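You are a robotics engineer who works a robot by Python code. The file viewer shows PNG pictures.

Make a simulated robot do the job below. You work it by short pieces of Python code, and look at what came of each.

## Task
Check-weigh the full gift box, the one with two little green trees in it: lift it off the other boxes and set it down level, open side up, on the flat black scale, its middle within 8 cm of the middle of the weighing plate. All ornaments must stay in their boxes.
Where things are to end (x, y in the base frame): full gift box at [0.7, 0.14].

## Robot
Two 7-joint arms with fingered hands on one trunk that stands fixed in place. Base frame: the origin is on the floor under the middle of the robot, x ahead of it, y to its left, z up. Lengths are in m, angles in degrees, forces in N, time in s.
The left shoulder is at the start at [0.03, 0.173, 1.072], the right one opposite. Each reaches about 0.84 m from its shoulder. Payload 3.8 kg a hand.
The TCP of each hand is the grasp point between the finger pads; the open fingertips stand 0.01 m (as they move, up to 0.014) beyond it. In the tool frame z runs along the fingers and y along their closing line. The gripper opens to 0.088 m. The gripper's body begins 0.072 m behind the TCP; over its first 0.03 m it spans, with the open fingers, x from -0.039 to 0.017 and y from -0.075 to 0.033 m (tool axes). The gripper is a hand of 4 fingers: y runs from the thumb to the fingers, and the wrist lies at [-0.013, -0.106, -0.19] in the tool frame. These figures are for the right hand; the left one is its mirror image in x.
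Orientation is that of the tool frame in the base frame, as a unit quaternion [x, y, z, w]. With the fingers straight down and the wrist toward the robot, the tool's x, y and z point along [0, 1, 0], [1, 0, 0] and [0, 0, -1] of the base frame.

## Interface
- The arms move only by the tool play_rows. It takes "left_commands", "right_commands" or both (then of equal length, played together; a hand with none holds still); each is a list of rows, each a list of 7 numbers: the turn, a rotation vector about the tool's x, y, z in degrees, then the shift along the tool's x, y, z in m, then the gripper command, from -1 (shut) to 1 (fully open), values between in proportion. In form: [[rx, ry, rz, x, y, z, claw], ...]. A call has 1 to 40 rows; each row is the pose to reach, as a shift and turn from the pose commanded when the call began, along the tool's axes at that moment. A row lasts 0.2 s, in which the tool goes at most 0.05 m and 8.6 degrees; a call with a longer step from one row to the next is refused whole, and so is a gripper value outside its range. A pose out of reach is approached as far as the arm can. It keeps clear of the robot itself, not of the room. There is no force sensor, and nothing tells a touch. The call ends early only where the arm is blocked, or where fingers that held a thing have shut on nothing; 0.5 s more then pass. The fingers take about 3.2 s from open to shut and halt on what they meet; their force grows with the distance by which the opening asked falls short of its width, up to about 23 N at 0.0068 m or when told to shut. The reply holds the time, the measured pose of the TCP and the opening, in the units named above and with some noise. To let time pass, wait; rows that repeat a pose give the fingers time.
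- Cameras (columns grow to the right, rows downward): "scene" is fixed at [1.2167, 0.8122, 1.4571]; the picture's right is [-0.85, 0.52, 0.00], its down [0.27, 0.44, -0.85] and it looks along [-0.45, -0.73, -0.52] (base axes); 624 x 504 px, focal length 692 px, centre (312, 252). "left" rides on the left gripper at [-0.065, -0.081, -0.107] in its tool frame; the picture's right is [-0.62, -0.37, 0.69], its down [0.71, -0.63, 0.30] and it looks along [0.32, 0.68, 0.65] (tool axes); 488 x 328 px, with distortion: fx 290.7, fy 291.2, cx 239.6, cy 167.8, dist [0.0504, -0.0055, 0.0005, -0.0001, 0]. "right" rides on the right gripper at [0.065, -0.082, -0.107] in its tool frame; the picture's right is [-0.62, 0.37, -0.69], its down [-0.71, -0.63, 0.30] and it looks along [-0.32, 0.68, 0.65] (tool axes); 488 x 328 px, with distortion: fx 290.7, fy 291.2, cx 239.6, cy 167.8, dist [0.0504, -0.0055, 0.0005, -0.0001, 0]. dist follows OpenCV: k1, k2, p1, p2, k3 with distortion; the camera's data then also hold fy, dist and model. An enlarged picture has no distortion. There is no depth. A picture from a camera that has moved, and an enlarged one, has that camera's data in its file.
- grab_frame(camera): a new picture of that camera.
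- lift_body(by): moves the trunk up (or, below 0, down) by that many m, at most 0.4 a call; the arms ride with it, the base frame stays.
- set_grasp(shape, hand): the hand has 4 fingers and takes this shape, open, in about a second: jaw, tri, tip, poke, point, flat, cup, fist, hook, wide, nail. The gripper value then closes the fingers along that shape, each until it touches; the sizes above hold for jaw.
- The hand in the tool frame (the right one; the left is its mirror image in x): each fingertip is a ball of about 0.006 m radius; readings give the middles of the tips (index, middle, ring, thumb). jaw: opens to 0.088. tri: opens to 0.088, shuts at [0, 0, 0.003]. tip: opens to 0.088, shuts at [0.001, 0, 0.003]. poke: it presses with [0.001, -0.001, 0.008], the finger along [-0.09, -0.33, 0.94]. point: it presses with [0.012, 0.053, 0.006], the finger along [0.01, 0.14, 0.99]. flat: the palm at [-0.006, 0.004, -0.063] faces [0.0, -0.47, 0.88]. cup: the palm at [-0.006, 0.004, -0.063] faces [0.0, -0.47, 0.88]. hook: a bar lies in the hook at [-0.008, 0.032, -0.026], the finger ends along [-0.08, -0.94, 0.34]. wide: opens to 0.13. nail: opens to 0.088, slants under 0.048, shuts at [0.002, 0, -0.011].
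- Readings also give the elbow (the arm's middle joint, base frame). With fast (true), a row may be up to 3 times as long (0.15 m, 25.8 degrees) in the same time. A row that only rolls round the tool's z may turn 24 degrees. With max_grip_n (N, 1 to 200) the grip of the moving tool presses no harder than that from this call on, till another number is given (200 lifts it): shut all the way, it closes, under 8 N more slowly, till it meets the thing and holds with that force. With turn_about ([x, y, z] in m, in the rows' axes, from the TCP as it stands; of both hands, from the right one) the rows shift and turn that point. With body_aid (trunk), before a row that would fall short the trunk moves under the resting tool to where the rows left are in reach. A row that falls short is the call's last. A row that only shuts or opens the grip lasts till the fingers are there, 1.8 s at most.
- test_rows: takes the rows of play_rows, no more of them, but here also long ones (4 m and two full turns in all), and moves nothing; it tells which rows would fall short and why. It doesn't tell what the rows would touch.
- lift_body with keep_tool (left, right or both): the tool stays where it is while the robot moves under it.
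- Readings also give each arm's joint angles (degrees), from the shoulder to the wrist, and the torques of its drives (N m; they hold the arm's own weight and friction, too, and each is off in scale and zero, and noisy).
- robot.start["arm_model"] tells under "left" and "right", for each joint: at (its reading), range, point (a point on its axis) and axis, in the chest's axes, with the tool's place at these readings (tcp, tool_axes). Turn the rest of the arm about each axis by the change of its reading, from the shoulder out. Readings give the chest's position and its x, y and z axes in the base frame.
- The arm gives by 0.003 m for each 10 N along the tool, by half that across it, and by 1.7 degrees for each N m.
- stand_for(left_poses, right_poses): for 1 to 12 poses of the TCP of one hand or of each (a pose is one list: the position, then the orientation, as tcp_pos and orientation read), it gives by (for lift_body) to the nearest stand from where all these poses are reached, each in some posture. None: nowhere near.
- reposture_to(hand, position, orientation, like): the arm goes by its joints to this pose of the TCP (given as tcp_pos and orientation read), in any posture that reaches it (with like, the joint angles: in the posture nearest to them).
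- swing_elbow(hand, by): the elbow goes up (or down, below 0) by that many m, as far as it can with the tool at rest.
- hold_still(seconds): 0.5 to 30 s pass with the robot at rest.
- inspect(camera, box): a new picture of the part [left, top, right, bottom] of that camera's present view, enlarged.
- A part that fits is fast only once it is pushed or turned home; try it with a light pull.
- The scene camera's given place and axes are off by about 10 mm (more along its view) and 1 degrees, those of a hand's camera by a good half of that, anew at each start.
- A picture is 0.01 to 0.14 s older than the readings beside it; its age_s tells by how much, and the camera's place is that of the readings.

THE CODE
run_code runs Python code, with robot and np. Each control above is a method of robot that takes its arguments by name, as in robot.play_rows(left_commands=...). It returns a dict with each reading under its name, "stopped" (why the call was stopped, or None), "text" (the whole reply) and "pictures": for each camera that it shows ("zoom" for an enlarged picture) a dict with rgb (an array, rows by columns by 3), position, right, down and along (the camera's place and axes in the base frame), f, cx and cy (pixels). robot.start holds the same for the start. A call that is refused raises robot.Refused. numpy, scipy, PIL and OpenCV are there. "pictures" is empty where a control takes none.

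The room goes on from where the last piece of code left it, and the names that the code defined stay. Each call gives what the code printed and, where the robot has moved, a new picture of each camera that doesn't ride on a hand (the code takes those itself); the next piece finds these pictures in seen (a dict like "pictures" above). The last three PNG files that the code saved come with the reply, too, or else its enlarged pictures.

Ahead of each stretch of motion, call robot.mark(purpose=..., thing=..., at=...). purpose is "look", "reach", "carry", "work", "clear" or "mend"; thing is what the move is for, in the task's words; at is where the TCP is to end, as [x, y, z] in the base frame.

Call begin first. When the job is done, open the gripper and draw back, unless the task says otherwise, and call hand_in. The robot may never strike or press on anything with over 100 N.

Request:
begin()

```text
The code runs in /workdir/runs/start0.
time_s: 0.0
left_tcp_pos: [0.5587, 0.2442, 0.9621]
left_orientation: [0.707, 0.707, 0.0, 0.0]
left_opening: 0.0875
left_shape: jaw
left_fingertips: [[-0.0058, 0.0487, 0.0026], [0.0083, 0.0498, 0.0028], [0.0225, 0.0506, 0.0003], [0.0, -0.0495, 0.0006]]
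left_joint angles: [-13.5, 29.1, -26.6, 104.1, 1.0, 9.6, -13.3]
left_joint torques: [-2.49, -8.43, 1.56, -5.17, 0.09, -0.57, 0.09]
left_elbow: [0.2148, 0.2405, 1.3349]
right_tcp_pos: [0.4305, -0.2451, 1.0139]
right_orientation: [0.707, 0.707, 0.0, -0.001]
right_opening: 0.0874
right_shape: jaw
right_fingertips: [[0.0055, 0.0487, 0.0024], [-0.0084, 0.0497, 0.0026], [-0.0235, 0.0501, -0.0009], [0.0002, -0.05, 0.0011]]
right_joint angles: [-69.6, 11.2, -82.1, 128.6, 2.8, 9.6, -17.6]
right_joint torques: [-2.1, 0.32, 0.87, -4.27, 0.04, -0.52, 0.0]
right_elbow: [0.0869, -0.2354, 1.3847]
trunk travel left (down, up): [-0.079, 0.511]
chest position: [-0.0005, 0.0001, 1.0717]
chest axes: [[1.0, 0.0, -0.0002], [0.0, 1.0, 0.0], [0.0002, 0.0, 1.0]]
at 0 s; pictures: scene
```

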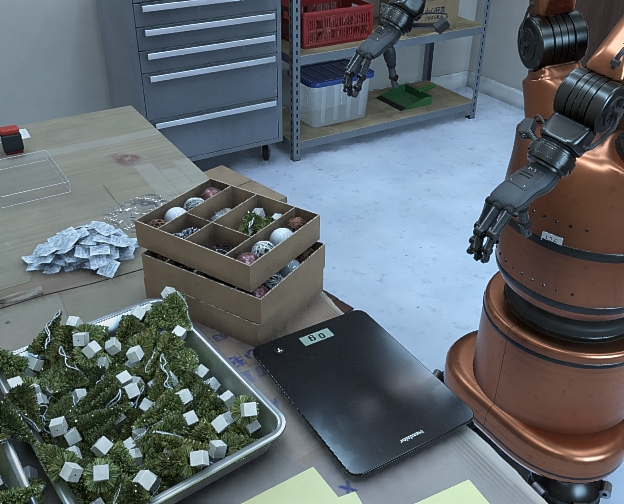

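```python
from PIL import Image
import json
s=robot.start
print({k:v for k,v in s.items() if k not in('pictures','text')})
p=s['pictures']['scene']; print({k:v for k,v in p.items() if k!='rgb'})
z1=robot.inspect(camera='scene',box=[120,160,340,360])
zp=z1['pictures']['zoom']; print({k:v for k,v in zp.items() if k!='rgb'}, zp['rgb'].shape)
Image.fromarray(zp['rgb']).save('z1.png')
l=robot.grab_frame(camera='left'); r=robot.grab_frame(camera='right')
Image.fromarray(l['pictures']['left']['rgb']).save('l.png');Image.fromarray(r['pictures']['right']['rgb']).save('r.png')
print({k:v for k,v in l['pictures']['left'].items() if k!='rgb'})
```

```text
{'stopped': None, 'time_s': 0.0, 'left_tcp_pos': [0.5587, 0.2442, 0.9621], 'left_orientation': [0.707, 0.707, 0.0, 0.0], 'left_opening': 0.0875, 'left_shape': 'jaw', 'left_fingertips': [[-0.0058, 0.0487, 0.0026], [0.0083, 0.0498, 0.0028], [0.0225, 0.0506, 0.0003], [0.0, -0.0495, 0.0006]], 'left_joint angles': [-13.5, 29.1, -26.6, 104.1, 1.0, 9.6, -13.3], 'left_joint torques': [-2.49, -8.43, 1.56, -5.17, 0.09, -0.57, 0.09], 'left_elbow': [0.2148, 0.2405, 1.3349], 'right_tcp_pos': [0.4305, -0.2451, 1.0139], 'right_orientation': [0.707, 0.707, 0.0, -0.001], 'right_opening': 0.0874, 'right_shape': 'jaw', 'right_fingertips': [[0.0055, 0.0487, 0.0024], [-0.0084, 0.0497, 0.0026], [-0.0235, 0.0501, -0.0009], [0.0002, -0.05, 0.0011]], 'right_joint angles': [-69.6, 11.2, -82.1, 128.6, 2.8, 9.6, -17.6], 'right_joint torques': [-2.1, 0.32, 0.87, -4.27, 0.04, -0.52, 0.0], 'right_elbow': [0.0869, -0.2354, 1.3847], 'trunk travel left (down, up)': [-0.079, 0.511], 'chest position': [-0.0005, 0.0001, 1.0717], 'chest axes': [[1.0, 0.0, -0.0002], [0.0, 1.0, 0.0], [0.0002, 0.0, 1.0]], 'arm_model': {'left': {'at': [-13.51, 29.06, -26.58, 104.1, 1.03,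 9.64, -13.27], 'range': [[-129.0, 129.0], [-84.0, 118.0], [-147.0, 147.0], [2.0, 147.0], [-164.0, 164.0], [-115.0, 115.0], [-172.0, 172.0]], 'point': [[0.0298, 0.1192, -0.1483], [0.0297, 0.1734, 0.0003], [0.0754, 0.1921, 0.0835], [0.2126, 0.2388, 0.26], [0.3053, 0.2499, 0.2197], [0.4517, 0.2577, 0.0803], [0.4939, 0.2577, 0.0244]], 'axis': [[-0.0002, 0.3429, 0.9394], [0.2337, 0.9134, -0.3334], [-0.4721, -0.1931, -0.8601], [-0.1713, 0.9772, -0.1254], [-0.7236, -0.0384, 0.6891], [-0.1833, 0.9733, -0.1382], [-0.6019, 0.0, 0.7986]], 'slides': [False, False, False, False, False, False, False], 'tcp': [0.5577, 0.2451, -0.1095], 'tool_axes': [[0.0, 1.0, 0.0], [1.0, 0.0, 0.0001], [0.0001, 0.0, -1.0]]}, 'right': {'at': [-69.57, 11.21, -82.06, 128.61, 2.83, 9.56, -17.64], 'range': [[-129.0, 129.0], [-84.0, 118.0], [-147.0, 147.0], [2.0, 147.0], [-164.0, 164.0], [-115.0, 115.0], [-172.0, 172.0]], 'point': [[0.0298, -0.1192, -0.1483], [0.0297, -0.1734, 0.0003], [0.0363, -0.1894, 0.0954], [0.0861, -0.2337, 0.3139], [0.1782, -0.2474, 0.2731], [0.3239, -0.2576, 0.133], [0.366, -0.2576, 0.0771]], 'axis': [[0.0002, 0.3429, -0.9394], [-0.9371, 0.328, 0.1195], [0.0676, -0.1653, 0.9839], [0.2097, 0.9665, 0.148], [0.72, -0.0502, -0.6922], [0.2421, 0.9529, 0.1827], [0.602, 0.0001, -0.7985]], 'slides': [False, False, False, False, False, False, False], 'tcp': [0.4298, -0.245, -0.0568], 'tool_axes': [[0.0001, 1.0, 0.0002], [1.0, -0.0001, 0.0002], [0.0002, 0.0002, -1.0]]}}}
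{'position': array([1.2167, 0.8122, 1.4571]), 'right': array([-0.8534,  0.5213,  0.    ]), 'down': array([ 0.2716,  0.4445, -0.8536]), 'along': array([-0.445 , -0.7284, -0.5209]), 'f': 692.4, 'cx': 312.0, 'cy': 252.0, 'age_s': 0.045}
{'position': array([1.2167, 0.8122, 1.4571]), 'right': array([-0.8534,  0.5213,  0.    ]), 'down': array([ 0.2716,  0.4445, -0.8536]), 'along': array([-0.445 , -0.7284, -0.5209]), 'f': 1744.8, 'cx': 518.6, 'cy': 231.8, 'age_s': 0.045} (504, 624, 3)
{'position': array([0.4758, 0.1797, 1.0686]), 'right': array([-0.3679, -0.6205, -0.6925]), 'down': array([-0.6303,  0.7139, -0.3048]), 'along': array([ 0.6836,  0.3245, -0.6538]), 'f': 290.7, 'cx': 239.6, 'cy': 167.8, 'fy': 291.2, 'dist': array([ 0.0504, -0.0055,  0.0005, -0.0001,  0.    ]), 'model': 'radial', 'age_s': 0.023}
at 0 s; pictures: z1.png, l.png, r.png
```

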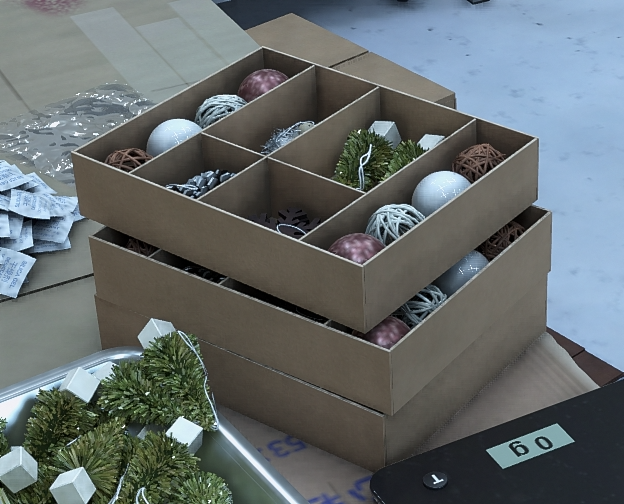

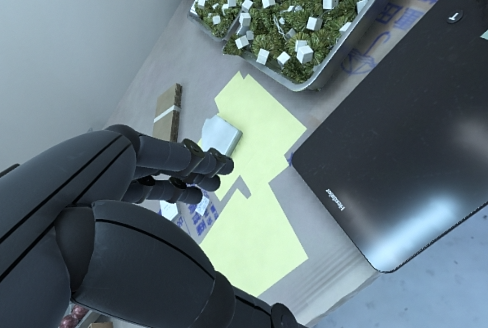

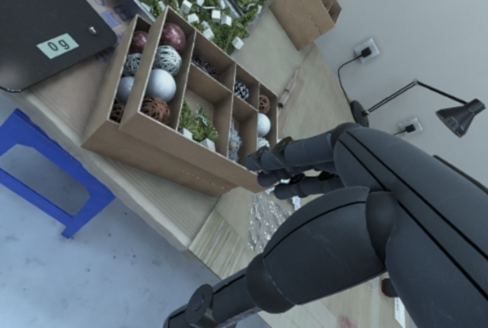

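```python
def zoom(cam,box,name):
    z=robot.inspect(camera=cam,box=box)['pictures']['zoom']
    Image.fromarray(z['rgb']).save(name)
    print(name,{k:(np.round(v,4).tolist() if k!='model' else v) for k,v in z.items() if k!='rgb'}, z['rgb'].shape)
    return z
zr=zoom('right',[60,0,320,210],'zr.png')
zs=zoom('scene',[235,290,490,495],'zs.png')
zl=zoom('left',[230,0,488,300],'zl.png')
```

```text
zr.png {'position': [0.3477, -0.1795, 1.1205], 'right': [0.3698, -0.62, 0.6919], 'down': [-0.6304, -0.7145, -0.3034], 'along': [0.6825, -0.324, -0.6552], 'f': 460.2, 'cx': 320.1, 'cy': 260.9, 'age_s': 0.047} (327, 488, 3)
zs.png {'position': [1.2167, 0.8122, 1.4571], 'right': [-0.8534, 0.5213, 0.0], 'down': [0.2716, 0.4445, -0.8536], 'along': [-0.445, -0.7284, -0.5209], 'f': 1694.3, 'cx': 188.4, 'cy': -91.8, 'age_s': 0.045} (504, 624, 3)
zl.png {'position': [0.4758, 0.1797, 1.0686], 'right': [-0.3679, -0.6205, -0.6925], 'down': [-0.6303, 0.7139, -0.3048], 'along': [0.6836, 0.3245, -0.6538], 'f': 321.9, 'cx': 214.5, 'cy': 182.7, 'age_s': 0.023} (327, 488, 3)
at 0 s; pictures: zr.png, zs.png, zl.png
```

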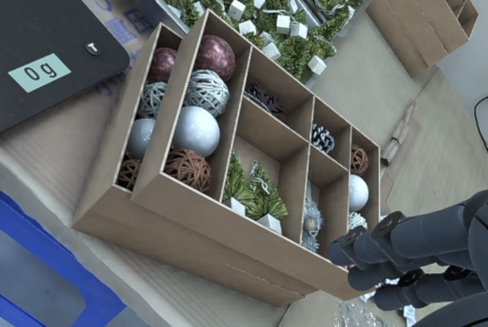

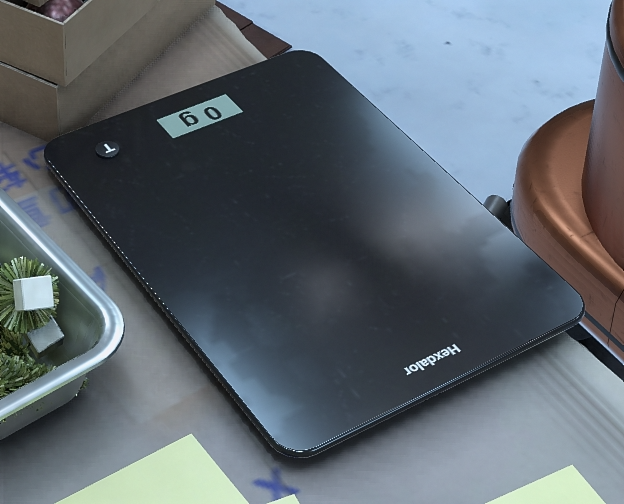

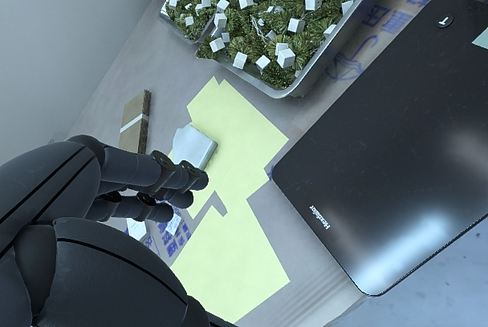

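```python
def ray(p,uv):
    d=np.array(p['along'])+np.array(p['right'])*(uv[0]-p['cx'])/p['f']+np.array(p['down'])*(uv[1]-p['cy'])/p.get('fy',p['f'])
    return np.array(p['position']),d/np.linalg.norm(d)
def tri(*obs):
    A=np.zeros((3,3));b=np.zeros(3);rs=[ray(p,uv) for p,uv in obs]
    for o,d in rs:
        M=np.eye(3)-np.outer(d,d);A+=M;b+=M@o
    X=np.linalg.solve(A,b)
    return X,[np.linalg.norm(np.cross(X-o,d)) for o,d in rs]
def onz(p,uv,z):
    o,d=ray(p,uv);return o+d*(z-o[2])/d[2]
def proj(p,X):
    v=np.array(X)-p['position'];a=v@p['along']
    return np.array([p['cx']+p['f']*(v@p['right'])/a,p['cy']+p.get('fy',p['f'])*(v@p['down'])/a])
np.set_printoptions(precision=4,suppress=True)
for n,a,b in [('A',(363,265),(208,10)),('B',(538,138),(162,173)),('D',(72,152),(379,146)),('Bbot',(537,200),(130,199)),('A2',(390,349),(161,23)),('B2',(551,211),(111,184)),('divAB_B',(476,119),(220,202)),('divAB_A',(300,240),(252,44))]:
    print(n,*tri((zp,a),(zr,b)))
print('T',tri((zs,(107,149)),(zr,(92,48)),(zl,(445,21))))
print('T',tri((zs,(107,149)),(zr,(92,48))),tri((zs,(107,149)),(zl,(445,21))),tri((zr,(92,48)),(zl,(445,21))))
print('disp',tri((zs,(157,120)),(zr,(54,53))),tri((zs,(243,113)),(zr,(25,93))))
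print('logo',tri((zs,(432,359)),(zl,(320,217))))
a=zoom('scene',[125,170,235,260],'a.png');b=zoom('scene',[220,185,330,295],'b.png');c=zoom('right',[110,0,290,150],'c.png')
```

```text
A [ 0.7845 -0.0845  0.8207] [np.float64(0.00794433552413845), np.float64(0.00794433552413841)]
B [ 0.5918 -0.1739  0.8251] [np.float64(0.005194964906071464), np.float64(0.00519496490607153)]
D [ 0.9035 -0.3253  0.8237] [np.float64(0.011123459160588666), np.float64(0.011123459160588663)]
Bbot [ 0.5919 -0.1726  0.7709] [np.float64(0.0062029343148269885), np.float64(0.006202934314826911)]
A2 [ 0.7797 -0.0586  0.7662] [np.float64(0.007793507046240325), np.float64(0.0077935070462402545)]
B2 [ 0.5902 -0.1543  0.7697] [np.float64(0.006581707035819813), np.float64(0.00658170703581982)]
divAB_B [ 0.6174 -0.2219  0.8253] [np.float64(0.006678766361322762), np.float64(0.00667876636132265)]
divAB_A [ 0.8085 -0.1329  0.822 ] [np.float64(0.008165989786624042), np.float64(0.008165989786624119)]
T (array([ 0.7693, -0.0167,  0.6727]), [np.float64(0.010781942793782938), np.float64(0.006913192714176791), np.float64(0.0057872456168005255)])
T (array([ 0.7674, -0.0207,  0.6741]), [np.float64(0.008326510023791924), np.float64(0.008326510023792024)]) (array([ 0.7722, -0.0168,  0.6758]), [np.float64(0.00781747291900487), np.float64(0.00781747291900476)]) (array([ 0.7709, -0.0127,  0.6652]), [np.float64(0.0025643663586489094), np.float64(0.002564366358649096)])
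disp (array([ 0.7212, -0.0167,  0.6816]), [np.float64(0.014464517967421306), np.float64(0.01446451796742107)]) (array([ 0.6587, -0.0246,  0.6642]), [np.float64(0.0010254755879161828), np.float64(0.0010254755879161488)])
logo (array([0.6948, 0.2592, 0.6748]), [np.float64(0.007481612738387627), np.float64(0.007481612738387687)])
a.png {'position': [1.2167, 0.8122, 1.4571], 'right': [-0.8534, 0.5213, 0.0], 'down': [0.2716, 0.4445, -0.8536], 'along': [-0.445, -0.7284, -0.5209], 'f': 3877.2, 'cx': 1051.2, 'cy': 459.2, 'age_s': 0.045} (504, 624, 3)
b.png {'position': [1.2167, 0.8122, 1.4571], 'right': [-0.8534, 0.5213, 0.0], 'down': [0.2716, 0.4445, -0.8536], 'along': [-0.445, -0.7284, -0.5209], 'f': 3172.3, 'cx': 481.5, 'cy': 307.0, 'age_s': 0.045} (504, 624, 3)
c.png {'position': [0.3477, -0.1795, 1.1205], 'right': [0.3698, -0.62, 0.6919], 'down': [-0.6304, -0.7145, -0.3034], 'along': [0.6825, -0.324, -0.6552], 'f': 646.0, 'cx': 330.6, 'cy': 366.5, 'age_s': 0.047} (327, 488, 3)
at 0 s; pictures: a.png, b.png, c.png
```

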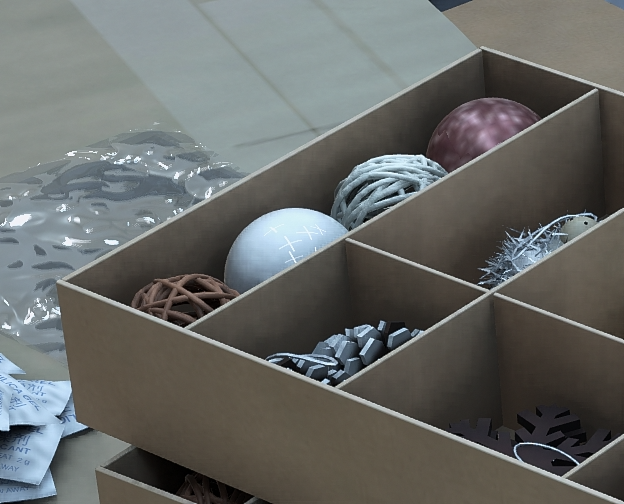

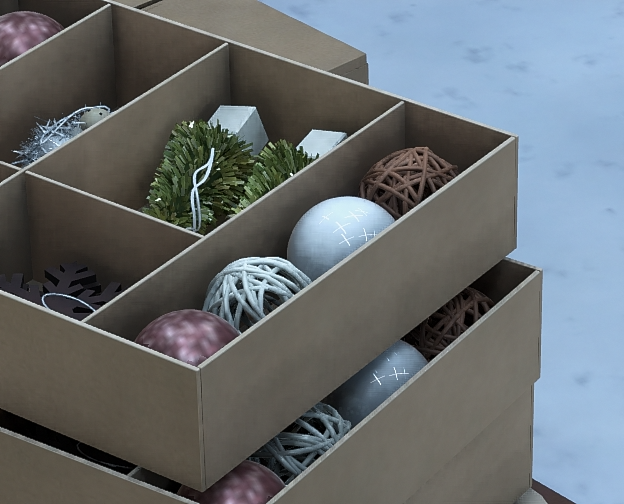

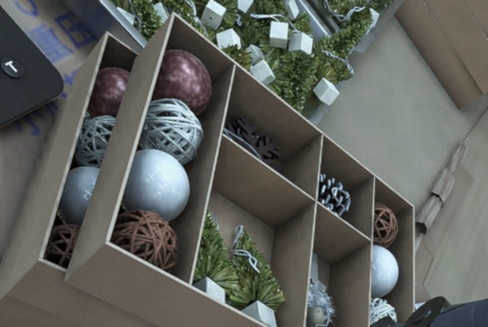

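```python
Z=0.823
P={'A':onz(b,(199,368),Z),'B':onz(b,(517,137),Z),'C':onz(a,(482,47),Z),'D':onz(a,(57,282),Z),
'd1n':onz(b,(404,100),Z),'d1f':onz(b,(84,321),Z),'d2n':onz(b,(228,42),Z),'d3n':onz(a,(598,89),Z),'d3f':onz(a,(184,330),Z),'d2f':onz(a,(335,388),Z),
'x1':onz(b,(204,237),Z),'x2':onz(a,(491,291),Z),'x3':onz(a,(345,238),Z)}
u=P['A']-P['B'];u/=np.linalg.norm(u);v=np.array([u[1],-u[0],0])
for k,X in P.items(): print(k,X,round((X-P['B'])@u,4),round((X-P['B'])@v,4))
print(np.degrees(np.arctan2(u[1],u[0])))
hl=zoom('scene',[440,160,570,270],'hl.png');hr=zoom('scene',[310,10,420,105],'hr.png')
hl2=zoom('scene',[440,60,624,270],'hl2.png')
```

```text
A [ 0.7874 -0.0921  0.823 ] 0.2171 -0.0
B [ 0.5907 -0.1839  0.823 ] 0.0 0.0
C [ 0.7028 -0.444   0.823 ] -0.0083 0.2832
D [ 0.9028 -0.3489  0.823 ] 0.2131 0.2815
d1n [ 0.6144 -0.2376  0.823 ] -0.0012 0.0587
d1f [ 0.8096 -0.1447  0.823 ] 0.2149 0.057
d2n [ 0.6533 -0.3262  0.823 ] -0.0035 0.1555
d3n [ 0.681  -0.3881  0.823 ] -0.0045 0.2233
d3f [ 0.8778 -0.2949  0.823 ] 0.2133 0.222
d2f [ 0.8498 -0.2331  0.823 ] 0.214 0.1542
x1 [ 0.7414 -0.1777  0.823 ] 0.1392 0.0582
x2 [ 0.7797 -0.2663  0.823 ] 0.1364 0.1546
x3 [ 0.8071 -0.3275  0.823 ] 0.1354 0.2216
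25.00570345376252
hl.png {'position': [1.2167, 0.8122, 1.4571], 'right': [-0.8534, 0.5213, 0.0], 'down': [0.2716, 0.4445, -0.8536], 'along': [-0.445, -0.7284, -0.5209], 'f': 3172.3, 'cx': -572.3, 'cy': 421.5, 'age_s': 0.045} (504, 624, 3)
hr.png {'position': [1.2167, 0.8122, 1.4571], 'right': [-0.8534, 0.5213, 0.0], 'down': [0.2716, 0.4445, -0.8536], 'along': [-0.445, -0.7284, -0.5209], 'f': 3673.2, 'cx': 30.8, 'cy': 1283.9, 'age_s': 0.045} (504, 624, 3)
hl2.png {'position': [1.2167, 0.8122, 1.4571], 'right': [-0.8534, 0.5213, 0.0], 'down': [0.2716, 0.4445, -0.8536], 'along': [-0.445, -0.7284, -0.5209], 'f': 1661.7, 'cx': -124.8, 'cy': 460.8, 'age_s': 0.045} (504, 624, 3)
at 0 s; pictures: hl.png, hr.png, hl2.png
```

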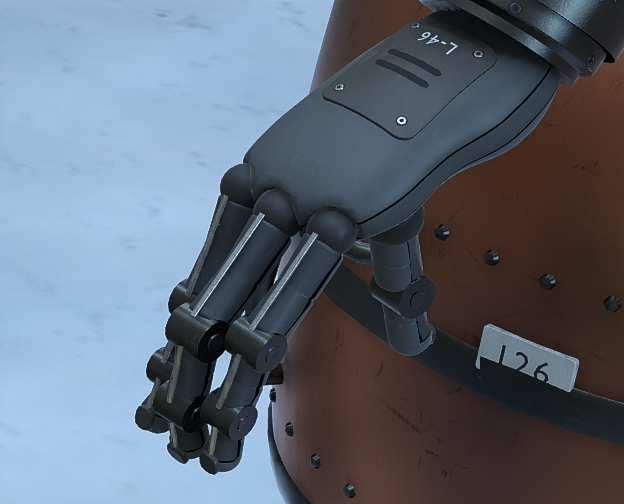

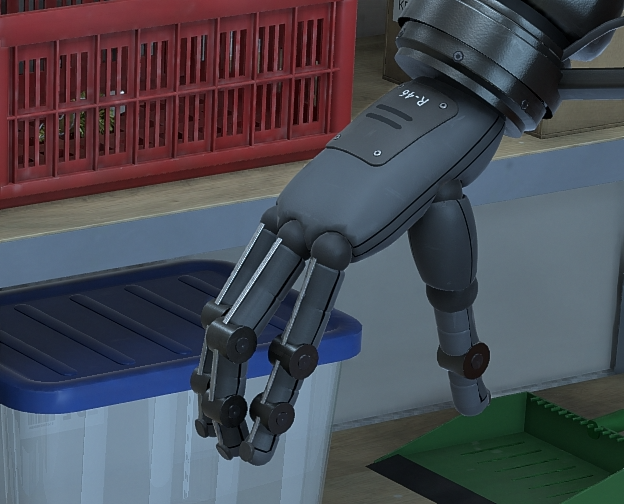

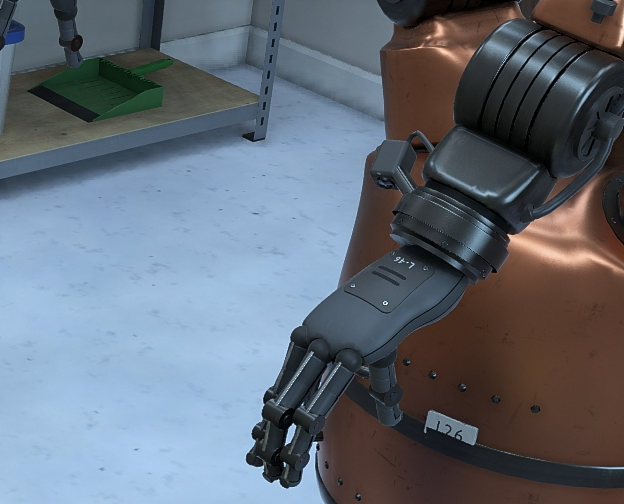

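```python
from scipy.spatial.transform import Rotation as Rot
from PIL import ImageDraw
def tips(rd,h):
    R=Rot.from_quat(rd[h+'_orientation']);return np.array(rd[h+'_tcp_pos'])+R.apply(np.array(rd[h+'_fingertips']))
for X in tips(s,'left'): print('hl',proj(hl,X))
for X in tips(s,'right'): print('hr',proj(hr,X))
def show(p,name,pts=(),k=2,grid=50,lines=(),gam=1.0):
    rgb=(255*(p['rgb']/255.)**gam).astype(np.uint8)
    im=Image.fromarray(rgb).resize((p['rgb'].shape[1]*k,p['rgb'].shape[0]*k),Image.BICUBIC);d=ImageDraw.Draw(im)
    for X in pts:
        q=(proj(p,X))*k; d.ellipse([q[0]-3,q[1]-3,q[0]+3,q[1]+3],outline='red')
    for X,Y in lines:
        q=proj(p,X)*k;w=proj(p,Y)*k; d.line([*q,*w],fill='red')
    im.save(name)
rf=zoom('right',[140,120,440,328],'rf.png');show(rf,'rf.png',tips(s,'right'),gam=0.6)
show(c,'c2.png')
r2=zoom('right',[70,90,290,220],'r2.png');show(r2,'r2.png',tips(s,'right'),gam=0.7)
```

```text
hl [166.5185 435.5882]
hl [196.607  458.5413]
hl [229.606  474.0845]
hl [416.8897 352.0925]
hr [255.3351 488.0041]
hr [231.4259 478.1194]
hr [207.6384 457.3777]
hr [465.5107 433.9989]
rf.png {'position': [0.3477, -0.1795, 1.1205], 'right': [0.3698, -0.62, 0.6919], 'down': [-0.6304, -0.7145, -0.3034], 'along': [0.6825, -0.324, -0.6552], 'f': 464.6, 'cx': 166.3, 'cy': 75.9, 'age_s': 0.047} (327, 488, 3)
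r2.png {'position': [0.3477, -0.1795, 1.1205], 'right': [0.3698, -0.62, 0.6919], 'down': [-0.6304, -0.7145, -0.3034], 'along': [0.6825, -0.324, -0.6552], 'f': 652.9, 'cx': 374.8, 'cy': 192.1, 'age_s': 0.047} (327, 488, 3)
at 0 s; pictures: rf.png, c2.png, r2.png
```

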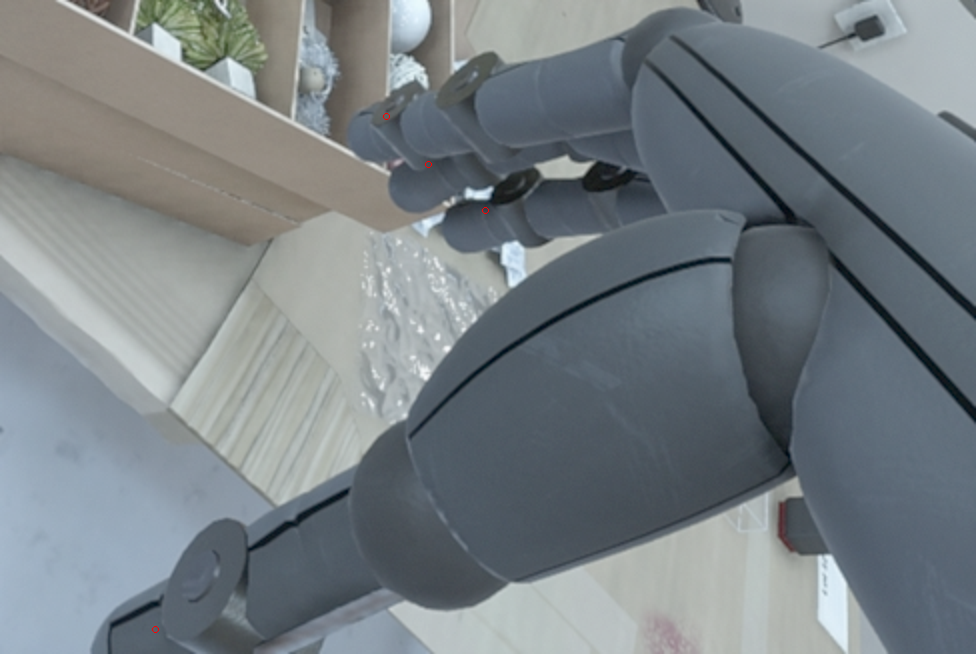

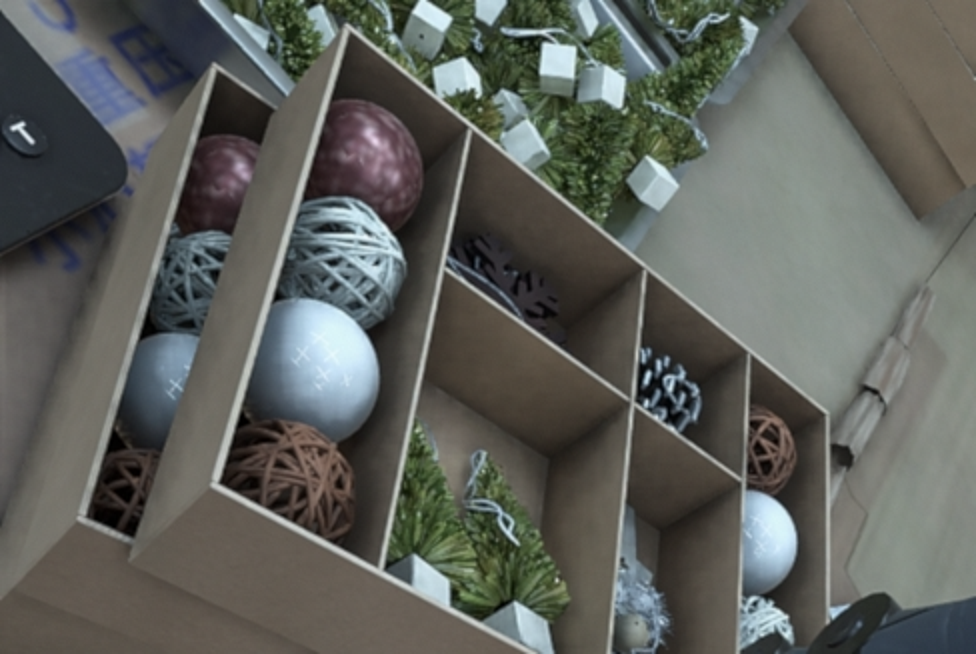

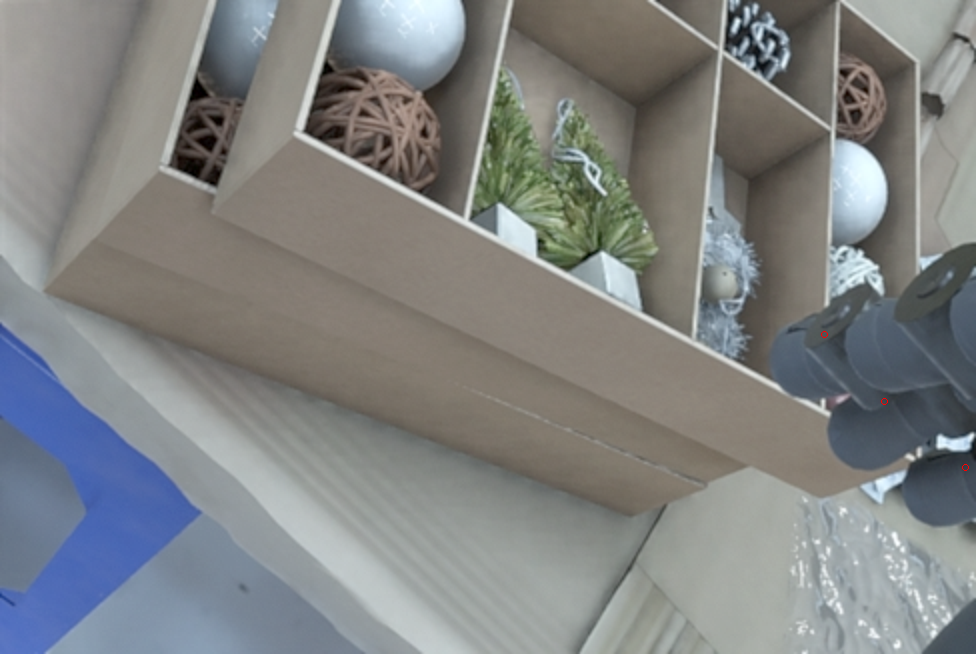

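```python
from scipy.optimize import least_squares
def corr(p,e):
    # e: rot(3, camera axes), trans(3, camera axes)
    M=np.stack([p['right'],p['down'],p['along']],1)
    M2=M@Rot.from_rotvec(e[:3]).as_matrix()
    q=dict(p);q['right'],q['down'],q['along']=M2.T;q['position']=p['position']+M@e[3:6];return q
names=['bx','by','bz','yaw','W','L','H','d1','d2','d3','cx']
def boxpt(g,uu,vv,dz=0):
    U=np.array([np.cos(g[3]),np.sin(g[3]),0]);V=np.array([U[1],-U[0],0])
    return np.array(g[:3])+U*uu+V*vv+np.array([0,0,dz])
def model(g):
    W,L,H,d1,d2,d3,cx=g[4:11]
    m={'A':(W,0),'B':(0,0),'C':(0,L),'D':(W,L),'d1n':(.001,d1),'d1f':(W-.001,d1),'d2n':(.001,d2),'d2f':(W-.001,d2),'d3n':(.001,d3),'d3f':(W-.001,d3),'x1':(cx,d1),'x2':(cx,d2),'x3':(cx,d3),
       'Ab':(W,0,-H),'Bb':(0,0,-H),'Cb':(0,L,-H),'Db':(W,L,-H),'x2f':(cx-.001,d2-.001,-H+.002)}
    return {k:boxpt(g,*t) for k,t in m.items()}
h2=lambda x,y:(x/2,y/2)
OBS=[('s',b,'A',(199,368),1.5),('s',b,'B',(518,137),1.5),('s',a,'C',(482,46),1.5),('s',a,'D',(56,282),1.5),('s',b,'d1n',(404,100),1.5),('s',b,'d1f',(84,321),1.5),('s',b,'d2n',(228,42),1.5),('s',a,'d3n',(598,89),1.5),('s',a,'d3f',(184,330),1.5),('s',a,'d2f',(335,388),1.5),('s',b,'x1',(204,237),1.5),('s',a,'x2',(491,291),1.5),('s',a,'x3',(345,238),1.5),
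('s',b,'Ab',(203,492),1.5),('s',b,'Bb',(516,251),2),('s',a,'Db',(76,423),2),('s',zp,'A2',(390,349),1),('s',b,'B2',(542,269),1.5),('s',zs,'T',(107,149),1),('s',zs,'logo',(432,359),2),
('s',zs,'disp1',(157,120),1),('s',zs,'disp2',(243,113),1),('s',zs,'disp3',(226,94),1),('s',zs,'disp4',(173,138),1)]
for k,uv in dict(A=(346,25),B=(213,484),D=(830,414),d1n=(383,570),d1f=(470,128),d2f=(644,268),d3f=(750,352),x1=(444,267),x2=(632,402),x3=(742,480),Bb=(131,559),A2=(214,64),B2=(80,518),T=(24,134),x2f=(549,457)).items(): OBS.append(('r',c,k,h2(*uv),0.8))
for k,uv in dict(d2n=(694,340),d3n=(827,411),Cb=(822,497)).items(): OBS.append(('r',r2,k,h2(*uv),1))
OBS+=[('r',zr,'disp1',(71,71),.8),('r',zr,'disp4',(54,53),.8),('r',zr,'disp2',(8,72),.8),('r',zr,'disp3',(25,93),.8),('l',zl,'T',(445,21),.8),('l',zl,'logo',(320,217),1)]
KN=[('s',hl,X,uv,4) for X,uv in zip(tips(s,'left'),[(154,418),(186,443),(223,455),(409,336)])]+[('s',hr,X,uv,4) for X,uv in zip(tips(s,'right'),[(258,448),(232,441),(211,422),(470,398)])]
KN+=[('r',rf,X,h2(*uv),sg) for X,uv,sg in zip(tips(s,'right'),[(372,136),(412,187),(465,227),(135,648)],[2.5,2.5,2.5,5])]
free={'A2':[.78,-.06,.77],'B2':[.59,-.154,.77],'T':[.77,-.017,.67],'logo':[.69,.26,.67],'disp1':[.72,-.02,.67],'disp2':[.66,0,.67],'disp3':[.66,-.02,.67],'disp4':[.72,0,.67]}
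def unpack(x):
    E={'s':x[0:6],'r':x[6:12],'l':x[12:18]};g=x[18:29];M=model(g)
    for i,k in enumerate(free):M[k]=x[29+3*i:32+3*i]
    return E,g,M
def res(x):
    E,g,M=unpack(x);r=[]
    for cam,p,k,uv,sg in OBS:r+=list((proj(corr(p,E[cam]),M[k])-uv)/sg)
    for cam,p,X,uv,sg in KN:r+=list((proj(corr(p,E[cam]),X)-uv)/sg)
    r+=list(E['s'][:3]/.012)+list(E['s'][3:]/[.008,.008,.015])
    for k in 'rl':r+=list(E[k][:3]/.007)+list(E[k][3:]/[.004,.004,.007])
    return np.array(r)
x0=np.r_[np.zeros(18),[.59,-.18,.823,np.radians(25),.215,.28,.055,.057,.155,.222,.137],np.ravel(list(free.values()))]
sol=least_squares(res,x0,x_scale=.01);E,g,M=unpack(sol.x)
sd=np.sqrt(np.diag(np.linalg.inv(sol.jac.T@sol.jac)))
print(np.sqrt(np.mean(sol.fun**2)),np.abs(sol.fun).max());print(E)
for n,vv,ss in zip(names,g,sd[18:29]):print(n,round(vv,4),round(ss,4))
for k in list(free)+list('ABCD'):print(k,M[k])
zsc=corr(zs,E['s']);zt=np.mean([M[k][2] for k in ['disp1','disp2','disp3','disp4','logo']]);print('scale top',zt)
for uv in [(38,143),(307,43),(594,311),(292,463)]:print(onz(zsc,uv,zt))
print(np.round(sol.fun,1))
```

```text
0.6698710844957068 2.2702794924755003
{'s': array([-0.0127, -0.0035, -0.0101,  0.0067, -0.0045,  0.0011]), 'r': array([ 0.0033,  0.0067,  0.0083,  0.0017, -0.0033, -0.0026]), 'l': array([ 0.0042, -0.002 , -0.0022, -0.0007, -0.0037,  0.0048])}
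bx 0.5994 0.0008
by -0.1672 0.0009
bz 0.8195 0.0008
yaw 0.4412 0.0026
W 0.2141 0.0007
L 0.2743 0.001
H 0.0547 0.0004
d1 0.0569 0.0004
d2 0.1505 0.0006
d3 0.2166 0.0008
cx 0.137 0.0005
A2 [ 0.7875 -0.0502  0.765 ]
B2 [ 0.5979 -0.1484  0.7643]
T [ 0.7758 -0.0118  0.6733]
logo [0.6984 0.2629 0.673 ]
disp1 [ 0.7284 -0.0235  0.672 ]
disp2 [0.6693 0.0004 0.671 ]
disp3 [ 0.6673 -0.0237  0.6708]
disp4 [ 0.7285 -0.0004  0.6718]
A [ 0.793  -0.0758  0.8195]
B [ 0.5994 -0.1672  0.8195]
C [ 0.7165 -0.4152  0.8195]
D [ 0.9102 -0.3238  0.8195]
scale top 0.6717367458938999
[ 0.8146 -0.0447  0.6717]
[ 0.5806 -0.0459  0.6717]
[0.584  0.2822 0.6717]
[0.8162 0.2836 0.6717]
[-0.6  1.  -0.6 -0.5 -1.4  1.5  0.6 -0.3 -0.3  0.2 -2.3  0.4  0.1  0.3
  0.1 -0.2  0.3 -0.4 -0.1  0.2  0.9 -0.6  0.4  0.  -0.9 -0.8  0.7 -0.8
 -0.3 -1.   0.8 -1.   0.3  0.2 -0.1 -0.1  0.5  0.2  0.3  0.1  0.   0.
 -0.1 -0.   1.8  0.7 -0.1 -0.  -0.2 -0.2 -0.4  0.2 -0.7  0.5 -0.7  0.5
  0.6 -0.2  0.8  0.1 -0.7 -0.1 -0.3 -1.7  0.6 -1.1  1.4  0.1 -0.6  1.2
  0.4 -0.  -0.1  0.   0.4  0.  -0.8  1.6 -0.   0.  -1.8 -1.2  0.1 -0.1
  0.  -0.  -0.1  0.  -0.1  0.   1.8 -0.1 -0.1  0.   0.1 -0.4  0.6 -0.1
  0.  -0.5 -1.1  0.5  0.2 -0.1  0.2  1.2  0.7  0.4  0.1 -0.2  0.3  0.5
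 -0.3  0.1  0.3 -0.9  1.   0.1  0.8  0.4 -1.1 -0.3 -0.8  0.8 -0.6  0.1
  0.5  1.   1.2  0.4 -0.8 -0.4  0.6 -0.3 -0.3 -0.2 -0.9  0.7]
at 0 s; pictures: none, as the robot has not moved
```

```python
Rr=Rot.from_quat(s['right_orientation']);pr=np.array(s['right_tcp_pos'])
S=lambda p:corr(p,E['s']);RC=lambda p:corr(p,E['r'])
for n,a_,b_ in [('iPIP',(305,361),h2(468,80)),('iDIP',(281,418),h2(398,103)),('tIP',(477,361),h2(203,577)),('iMCP',(331,249),h2(680,60)),('tMCP',(452,290),h2(447,515))]:
    X,e=tri((S(hr),a_),(RC(rf),b_));print(n,Rr.inv().apply(X-pr),e[0])
U=np.array([np.cos(g[3]),np.sin(g[3]),0]);V=np.array([U[1],-U[0],0]);B0=g[:3].copy()
tobox=lambda X:np.array([(X-B0)@U,(X-B0)@V,X[2]-B0[2]])
# balls in the left row
for n,a_,b_,rad in [('brown',(410,196),h2(287,487),34),('white',(342,250),h2(307,371),36.5),('wicker',(258,312),h2(339,265),34),('red',(190,365),h2(357,166),33)]:
    X,e=tri((S(b),a_),(RC(c),b_));print(n,tobox(X),round(e[0],4))
print('r',54/b['f']*np.linalg.norm(X-b['position']))
X,e=tri((S(a),(580,229)),(RC(c),h2(634,632)));print('birdhead',tobox(X),e)
# tray
for uv in [(124,330),(100,285),(0,195),(85,378)]:print('tray',onz(S(zs),uv,0.70),onz(S(zs),uv,0.72))
am=s['arm_model']['right'];pt=np.array(am['point']);print(np.linalg.norm(pt[3]-pt[1]),np.linalg.norm(pt[5]-pt[3]))
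def ori(yaw,tilt):
    u=np.array([np.cos(yaw),np.sin(yaw),0]);v=np.array([u[1],-u[0],0]);t=np.radians(tilt)
    z=np.sin(t)*u+np.array([0,0,-np.cos(t)]);x=np.cross(v,z)
    return Rot.from_matrix(np.stack([x,v,z],1))
for tilt in (10,15,20,25):
    pg=boxpt(g,.107,.1037,-.018);pp=np.array([.7-.0335,.14,.672+.055-.018])
    poses=[[*pg,*ori(g[3],tilt).as_quat()],[*(pg+[0,0,.06]),*ori(g[3],tilt).as_quat()],[*pp,*ori(np.pi/2,tilt).as_quat()]]
    print(tilt,robot.stand_for(right_poses=[[float(x) for x in q] for q in poses])['text'])
```

```text
iPIP [ 0.0137  0.0361 -0.0317] 0.00024926473289145165
iDIP [ 0.0117  0.044  -0.0116] 0.00018976652929003605
tIP [ 0.0084 -0.0452 -0.0167] 8.398389177173726e-06
iMCP [ 0.0093  0.0236 -0.068 ] 0.0004432507779932707
tMCP [ 0.0026 -0.0354 -0.0437] 0.0007231950380667767
brown [ 0.0319  0.0314 -0.0242] 0.0007
white [ 0.0819  0.0295 -0.0255] 0.0015
wicker [ 0.1365  0.0313 -0.0273] 0.001
red [ 0.1847  0.0274 -0.0247] 0.0009
r 0.020758745093792448
birdhead [ 0.0528  0.1836 -0.0254] [np.float64(0.0006561359175196219), np.float64(0.0006561359175197532)]
tray [0.8622 0.1683 0.7   ] [0.8713 0.1853 0.72  ]
tray [0.8567 0.1277 0.7   ] [0.866  0.1457 0.72  ]
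tray [0.8743 0.0209 0.7   ] [0.8832 0.0418 0.72  ]
tray [0.9002 0.1897 0.7   ] [0.9084 0.2061 0.72  ]
0.3242869254225338 0.2997413218093228
10 by: None
15 by: None
20 by: None
25 by: None
at 0 s; pictures: scene
```

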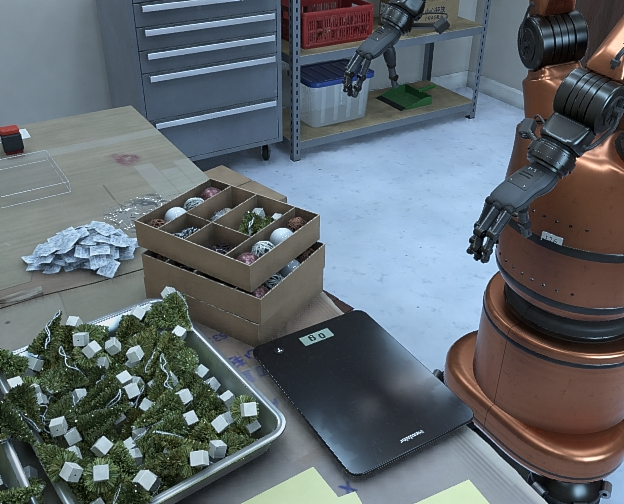

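```python
def fk(h,q,chz=1.0717):
    am=s['arm_model'][h];R=np.eye(3);t=np.zeros(3);pts=[]
    for i in range(7):
        p=np.array(am['point'][i]);ax=np.array(am['axis'][i]);ax=ax/np.linalg.norm(ax)
        pts.append(R@p+t)
        th=np.radians(q[i]-am['at'][i]);K=np.array([[0,-ax[2],ax[1]],[ax[2],0,-ax[0]],[-ax[1],ax[0],0]])
        Ri=np.eye(3)+np.sin(th)*K+(1-np.cos(th))*K@K
        t=R@(p-Ri@p)+t;R=R@Ri
    o=np.array([0,0,chz])
    return R@np.array(am['tcp'])+t+o,R@np.array(am['tool_axes']).T,np.array(pts)+o
def ik(h,p,Rt,q0,chz,wq=1e-5):
    rg=np.array(s['arm_model'][h]['range'])
    def f(q):
        P_,R_,_=fk(h,q,chz)
        return np.r_[P_-p,0.2*Rot.from_matrix(R_@Rt.as_matrix().T).as_rotvec(),wq*(q-q0)]
    r=least_squares(f,np.clip(q0,rg[:,0]+3.1,rg[:,1]-3.1),bounds=(rg[:,0]+3,rg[:,1]-3))
    return r.x,np.linalg.norm(r.fun[:6])
q0=np.array(s['right_joint angles'])
def wd(h,p,R,chz):
    sg=1 if h=='right' else -1
    return np.linalg.norm(p+R.apply([-.013*sg,-.106,-.19])-[.03,-.1734*sg,chz])
fl=lambda p,R:[float(x) for x in [*p,*R.as_quat()]]
for tilt in (15,20,25,30,35,40):
    for n,p_,R_ in [('pick',pg,ori(g[3],tilt)),('up',pg+[0,0,.05],ori(g[3],tilt)),('place',pp,ori(np.pi/2,tilt))]:
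        q,e=ik('right',p_,R_,q0,0.995)
        print(tilt,n,round(wd('right',p_,R_,.995),3),np.round(q),round(e,4),robot.stand_for(right_poses=[fl(p_,R_)])['text'])
```

```text
15 pick 0.61 [-19.  86. -71.  37.  24.  46.  72.] 0.0 by: None
15 up 0.611 [-20.  82. -71.  36.  23.  50.  70.] 0.0 by: None
15 place 0.597 [-35.  91. -39.  47.  35.  18.  13.] 0.0 by: None
20 pick 0.596 [ -2.  70.  -2.  47. 114. -46. -71.] 0.0 by: None
20 up 0.597 [ -3.  66.  -1.  47. 117. -49. -76.] 0.0 by: None
20 place 0.591 [-32.  88. -30.  50.  36.  14.   5.] 0.0 by: None
25 pick 0.583 [ -3.  67.  -6.  55. 111. -38. -61.] 0.0 by: 0.0
25 up 0.583 [ -4.  62.  -5.  55. 115. -42. -67.] 0.0 by: 0.0
25 place 0.587 [-26.  85. -20.  52.  35.   9.  -1.] 0.0 by: None
30 pick 0.57 [ -5.  65. -12.  61. 107. -31. -50.] 0.0 by: 0.0
30 up 0.569 [ -6.  60.  -9.  61. 112. -34. -57.] 0.0 by: 0.0
30 place 0.584 [-20.  83.  -8.  54.  30.   5.  -5.] 0.0 by: None
35 pick 0.559 [ -9.  65. -19.  66. 101. -23. -36.] 0.0 by: 0.0
35 up 0.557 [ -8.  59. -15.  66. 106. -27. -45.] 0.0 by: 0.0
35 place 0.581 [-13.  83.   4.  55.  23.   2.  -6.] 0.0 by: None
40 pick 0.549 [-15.  67. -33.  70.  91. -13. -13.] 0.0 by: 0.0
40 up 0.546 [-13.  59. -24.  71.  98. -19. -29.] 0.0 by: 0.0
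40 place 0.58 [-28.  88. -33.  56. -69. -24. 122.] 0.0 by: None
at 0 s; pictures: scene
```

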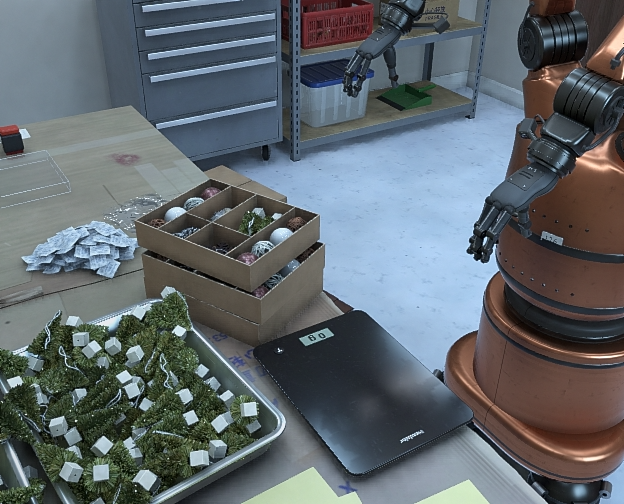

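```python
def row(p0,R0,p,R,cl):
    return [*map(float,np.degrees((R0.inv()*R).as_rotvec())),*map(float,R0.inv().apply(p-p0)),float(cl)]
for tilt in (15,20,25):
    rows=[row(pr,Rr,pg+[0,0,.06],ori(g[3],tilt),1),row(pr,Rr,pg,ori(g[3],tilt),1)]
    print(tilt,round(wd('right',pg,ori(g[3],tilt),1.0717),3),robot.test_rows(right_commands=rows)['text'])
    rows+=[row(pr,Rr,pg+[0,0,.06],ori(g[3],tilt),1),row(pr,Rr,pp+[0,0,.15],ori(np.pi/2,tilt),1),row(pr,Rr,pp,ori(np.pi/2,tilt),1)]
    print(tilt,round(wd('right',pp,ori(np.pi/2,tilt),1.0717),3),robot.test_rows(right_commands=rows)['text'])
for dx in (0,.01,.02,.03,.05):
    p_=pp-[dx,0,0];R_=ori(np.pi/2,25)
    print(dx,round(wd('right',p_,R_,1.0717),3),robot.stand_for(right_poses=[fl(p_,R_)])['text'])
```

```text
15 0.617 every row is in reach
right fingertips at the last pose, as now bent (base frame): [[0.766, -0.257, 0.802], [0.755, -0.264, 0.798], [0.742, -0.27, 0.797], [0.719, -0.17, 0.802]]
15 0.615 every row is in reach
right fingertips at the last pose, as now bent (base frame): [[0.716, 0.145, 0.709], [0.717, 0.132, 0.705], [0.717, 0.118, 0.704], [0.617, 0.14, 0.709]]
20 0.603 every row is in reach
right fingertips at the last pose, as now bent (base frame): [[0.766, -0.257, 0.803], [0.755, -0.264, 0.797], [0.742, -0.27, 0.795], [0.719, -0.17, 0.802]]
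20 0.611 every row is in reach
right fingertips at the last pose, as now bent (base frame): [[0.716, 0.145, 0.71], [0.717, 0.132, 0.704], [0.717, 0.118, 0.702], [0.617, 0.14, 0.709]]
25 0.591 every row is in reach
right fingertips at the last pose, as now bent (base frame): [[0.766, -0.257, 0.803], [0.756, -0.264, 0.796], [0.743, -0.27, 0.793], [0.719, -0.17, 0.802]]
25 0.607 every row is in reach
right fingertips at the last pose, as now bent (base frame): [[0.716, 0.145, 0.71], [0.717, 0.133, 0.703], [0.717, 0.119, 0.7], [0.617, 0.14, 0.709]]
0 0.607 by: None
0.01 0.599 by: None
0.02 0.59 by: 0.0
0.03 0.581 by: 0.0
0.05 0.564 by: 0.0
at 0 s; pictures: scene
```

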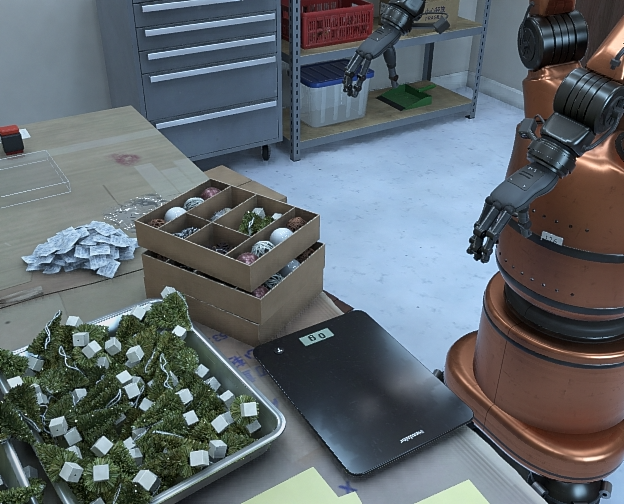

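```python
def ori2(yaw,tilt,lean=0):
    u=np.array([np.cos(yaw),np.sin(yaw),0])
    return Rot.from_rotvec(u*np.radians(lean))*ori(yaw,tilt)   # lean>0: wrist toward +v
print(ori2(0,0,5).apply([0,0,-1]))
pg=boxpt(g,.106,g[8],-.02)
for tilt in (25,30,35):
    Rg=ori2(g[3],tilt,3)
    print(tilt,'pick',round(wd('right',pg,Rg,1.0717),3),round(wd('right',pg,Rg,1.0),3))
    for yaw,cx_,cy_ in [(90,.70,.14),(90,.68,.13),(90,.67,.13),(75,.69,.135),(65,.69,.135)]:
        y_=np.radians(yaw);v_=np.array([np.sin(y_),-np.cos(y_),0]);p_=np.array([cx_,cy_,.672+.055-.02])+v_*.0135;R_=ori2(y_,tilt,3)
        rows=[row(pr,Rr,pg+[0,0,.06],Rg,1),row(pr,Rr,pg,Rg,1),row(pr,Rr,pg+[0,0,.06],Rg,1),row(pr,Rr,p_+[0,0,.13],R_,1),row(pr,Rr,p_,R_,1)]
        print('  ',yaw,cx_,cy_,round(wd('right',p_,R_,1.0717),3),round(wd('right',p_,R_,1.0),3),robot.test_rows(right_commands=rows)['text'].split('\nright fingertips')[0][:260])
```

```text
[ 0.     -0.0872  0.9962]
25 pick 0.614 0.607
   90 0.7 0.14 0.656 0.638 right hand would fall short: row 4, 5 (row 4: the arm is stretched; short by 0.01 m and 2.0 degrees; no clear posture reaches the last pose from here; with body_aid the robot looks for a place from which the rows are in reach)
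   90 0.68 0.13 0.634 0.616 right hand would fall short: row 5 (row 5: the arm is stretched; short by 0.032 m and 0.0 degrees; the last pose is in reach with the trunk moved by -0.05 m; with body_aid the robot looks for a place from which the rows are in reach)
   90 0.67 0.13 0.626 0.607 every row is in reach
   75 0.69 0.135 0.635 0.617 right hand would fall short: row 5 (row 5: the arm is stretched; short by 0.033 m and 0.0 degrees; the last pose is in reach with the trunk moved by -0.05 m; with body_aid the robot looks for a place from which the rows are in reach)
   65 0.69 0.135 0.634 0.616 right hand would fall short: row 5 (row 5: the arm is stretched; short by 0.035 m and 0.0 degrees; the last pose is in reach with the trunk moved by -0.05 m; with body_aid the robot looks for a place from which the rows are in reach)
30 pick 0.603 0.594
   90 0.7 0.14 0.653 0.635 right hand would fall short: row 5 (row 5: the arm is stretched; short by 0.129 m and 0.0 degrees; no clear posture reaches the last pose from here; with body_aid the robot looks for a place from which the rows are in reach)
   90 0.68 0.13 0.632 0.613 right hand would fall short: row 5 (row 5: the arm is stretched; short by 0.026 m and 0.0 degrees; the last pose is in reach with the trunk moved by -0.05 m; with body_aid the robot looks for a place from which the rows are in reach)
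   90 0.67 0.13 0.623 0.604 every row is in reach
   75 0.69 0.135 0.629 0.61 right hand would fall short: row 5 (row 5: the arm is stretched; short by 0.016 m and 0.0 degrees; the last pose is in reach with the trunk moved by -0.05 m; with body_aid the robot looks for a place from which the rows are in reach)
   65 0.69 0.135 0.626 0.607 right hand would fall short: row 5 (row 5: the arm is stretched; short by 0.007 m and 0.0 degrees; the last pose is in reach with the trunk moved by -0.05 m; with body_aid the robot looks for a place from which the rows are in reach)
35 pick 0.593 0.583
   90 0.7 0.14 0.652 0.632 right hand would fall short: row 5 (row 5: the arm is stretched; short by 0.108 m and 0.0 degrees; no clear posture reaches the last pose from here; with body_aid the robot looks for a place from which the rows are in reach)
   90 0.68 0.13 0.631 0.611 right hand would fall short: row 5 (row 5: the arm is stretched; short by 0.02 m and 0.0 degrees; the last pose is in reach with the trunk moved by -0.05 m; with body_aid the robot looks for a place from which the rows are in reach)
   90 0.67 0.13 0.622 0.601 every row is in reach
   75 0.69 0.135 0.625 0.604 every row is in reach
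   65 0.69 0.135 0.62 0.599 every row is in reach
at 0 s; pictures: scene
```

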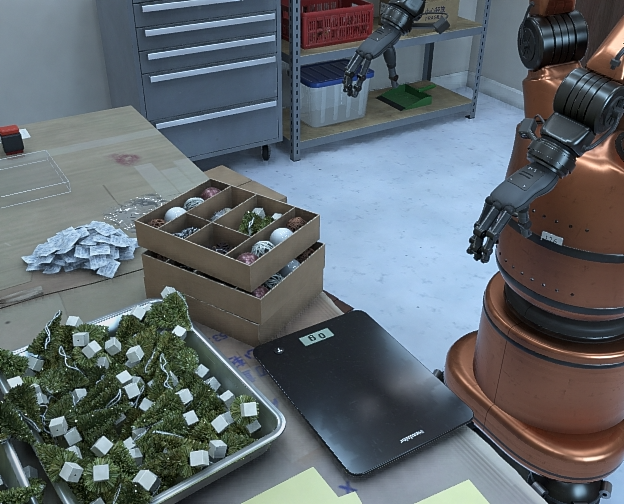

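```python
from scipy.spatial.transform import Slerp
def pose(rd,h='right'): return np.array(rd[h+'_tcp_pos']),Rot.from_quat(rd[h+'_orientation'])
def ease(n): t=np.arange(1,n+1)/n; return 0.5-0.5*np.cos(np.pi*t)
def bez(P,t):
    P=[np.array(p,float) for p in P]
    while len(P)>1:P=[(1-t)*P[i]+t*P[i+1] for i in range(len(P)-1)]
    return P[0]
def brief(rd):
    for k in ['stopped','time_s','right_tcp_pos','right_orientation','right_opening','right_fingertips','right_joint angles','right_joint torques','right_elbow','left_tcp_pos','chest position']:print(k,rd.get(k))
TILT,LEAN=30,3
Rg=ori2(g[3],TILT,LEAN);pg=boxpt(g,.106,g[8],-.02)
ppre=pg+np.array([0,0,.052])-U*.015
robot.mark(purpose='reach',thing='full gift box',at=[float(x) for x in pg])
rd=robot.lift_body(by=-0.07,keep_tool='left');brief(rd)
p0,R0=pose(rd);sl=Slerp([0,1],Rot.concatenate([R0,Rg]))
rows=[row(p0,R0,bez([p0,ppre+np.array([0,0,.07])-U*.06,ppre],t),sl(t),1-1.42*min(1,(i+1)/16)) for i,t in enumerate(ease(18))]
tr=robot.test_rows(right_commands=rows)['text'];print(tr)
if tr.startswith('every'):
    rd=robot.play_rows(right_commands=rows);brief(rd);print(ppre)
    fr=robot.grab_frame(camera='right');show(fr['pictures']['right'],'r.png')
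    q=zoom('scene',[150,110,310,250],'q.png');show(S(q),'q.png',tips(rd,'right'))
```

```text
stopped None
time_s 1.8
right_tcp_pos [0.4315, -0.2445, 0.945]
right_orientation [0.707, 0.707, 0.0, -0.001]
right_opening 0.0874
right_fingertips [[0.0055, 0.0487, 0.0024], [-0.0084, 0.0497, 0.0026], [-0.0235, 0.0501, -0.0009], [0.0002, -0.05, 0.0011]]
right_joint angles [-69.5, 11.2, -81.9, 128.7, 2.8, 9.5, -17.6]
right_joint torques [-1.99, 0.54, 0.87, -4.57, 0.14, -0.58, -0.04]
right_elbow [0.0864, -0.2336, 1.3177]
left_tcp_pos [0.5578, 0.2453, 0.9625]
chest position [0.0007, -0.0, 1.003]
every row is in reach
right fingertips at the last pose, as now bent (base frame): [[0.77, -0.307, 0.85], [0.76, -0.312, 0.842], [0.748, -0.318, 0.838], [0.724, -0.22, 0.853]]
stopped None
time_s 5.9
right_tcp_pos [0.7461, -0.2651, 0.8502]
right_orientation [0.943, 0.206, 0.247, -0.08]
right_opening 0.0263
right_fingertips [[0.0058, 0.0183, 0.0026], [-0.0095, 0.0195, 0.0035], [-0.0235, 0.0191, -0.0002], [-0.0004, -0.0187, 0.0025]]
right_joint angles [-21.2, 76.4, -68.9, 56.8, 44.2, 27.1, 52.1]
right_joint torques [-5.89, -16.01, -3.93, -3.63, -0.04, -0.66, -0.03]
right_elbow [0.34, -0.1165, 1.0924]
left_tcp_pos [0.5576, 0.2463, 0.9624]
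chest position [0.0009, -0.0, 1.0029]
[ 0.746  -0.2644  0.8515]
q.png {'position': [1.2167, 0.8122, 1.4571], 'right': [-0.8534, 0.5213, 0.0], 'down': [0.2716, 0.4445, -0.8536], 'along': [-0.445, -0.7284, -0.5209], 'f': 2492.5, 'cx': 607.2, 'cy': 511.2, 'age_s': 0.073} (504, 624, 3)
at 6 s; pictures: scene, r.png, q.png
```

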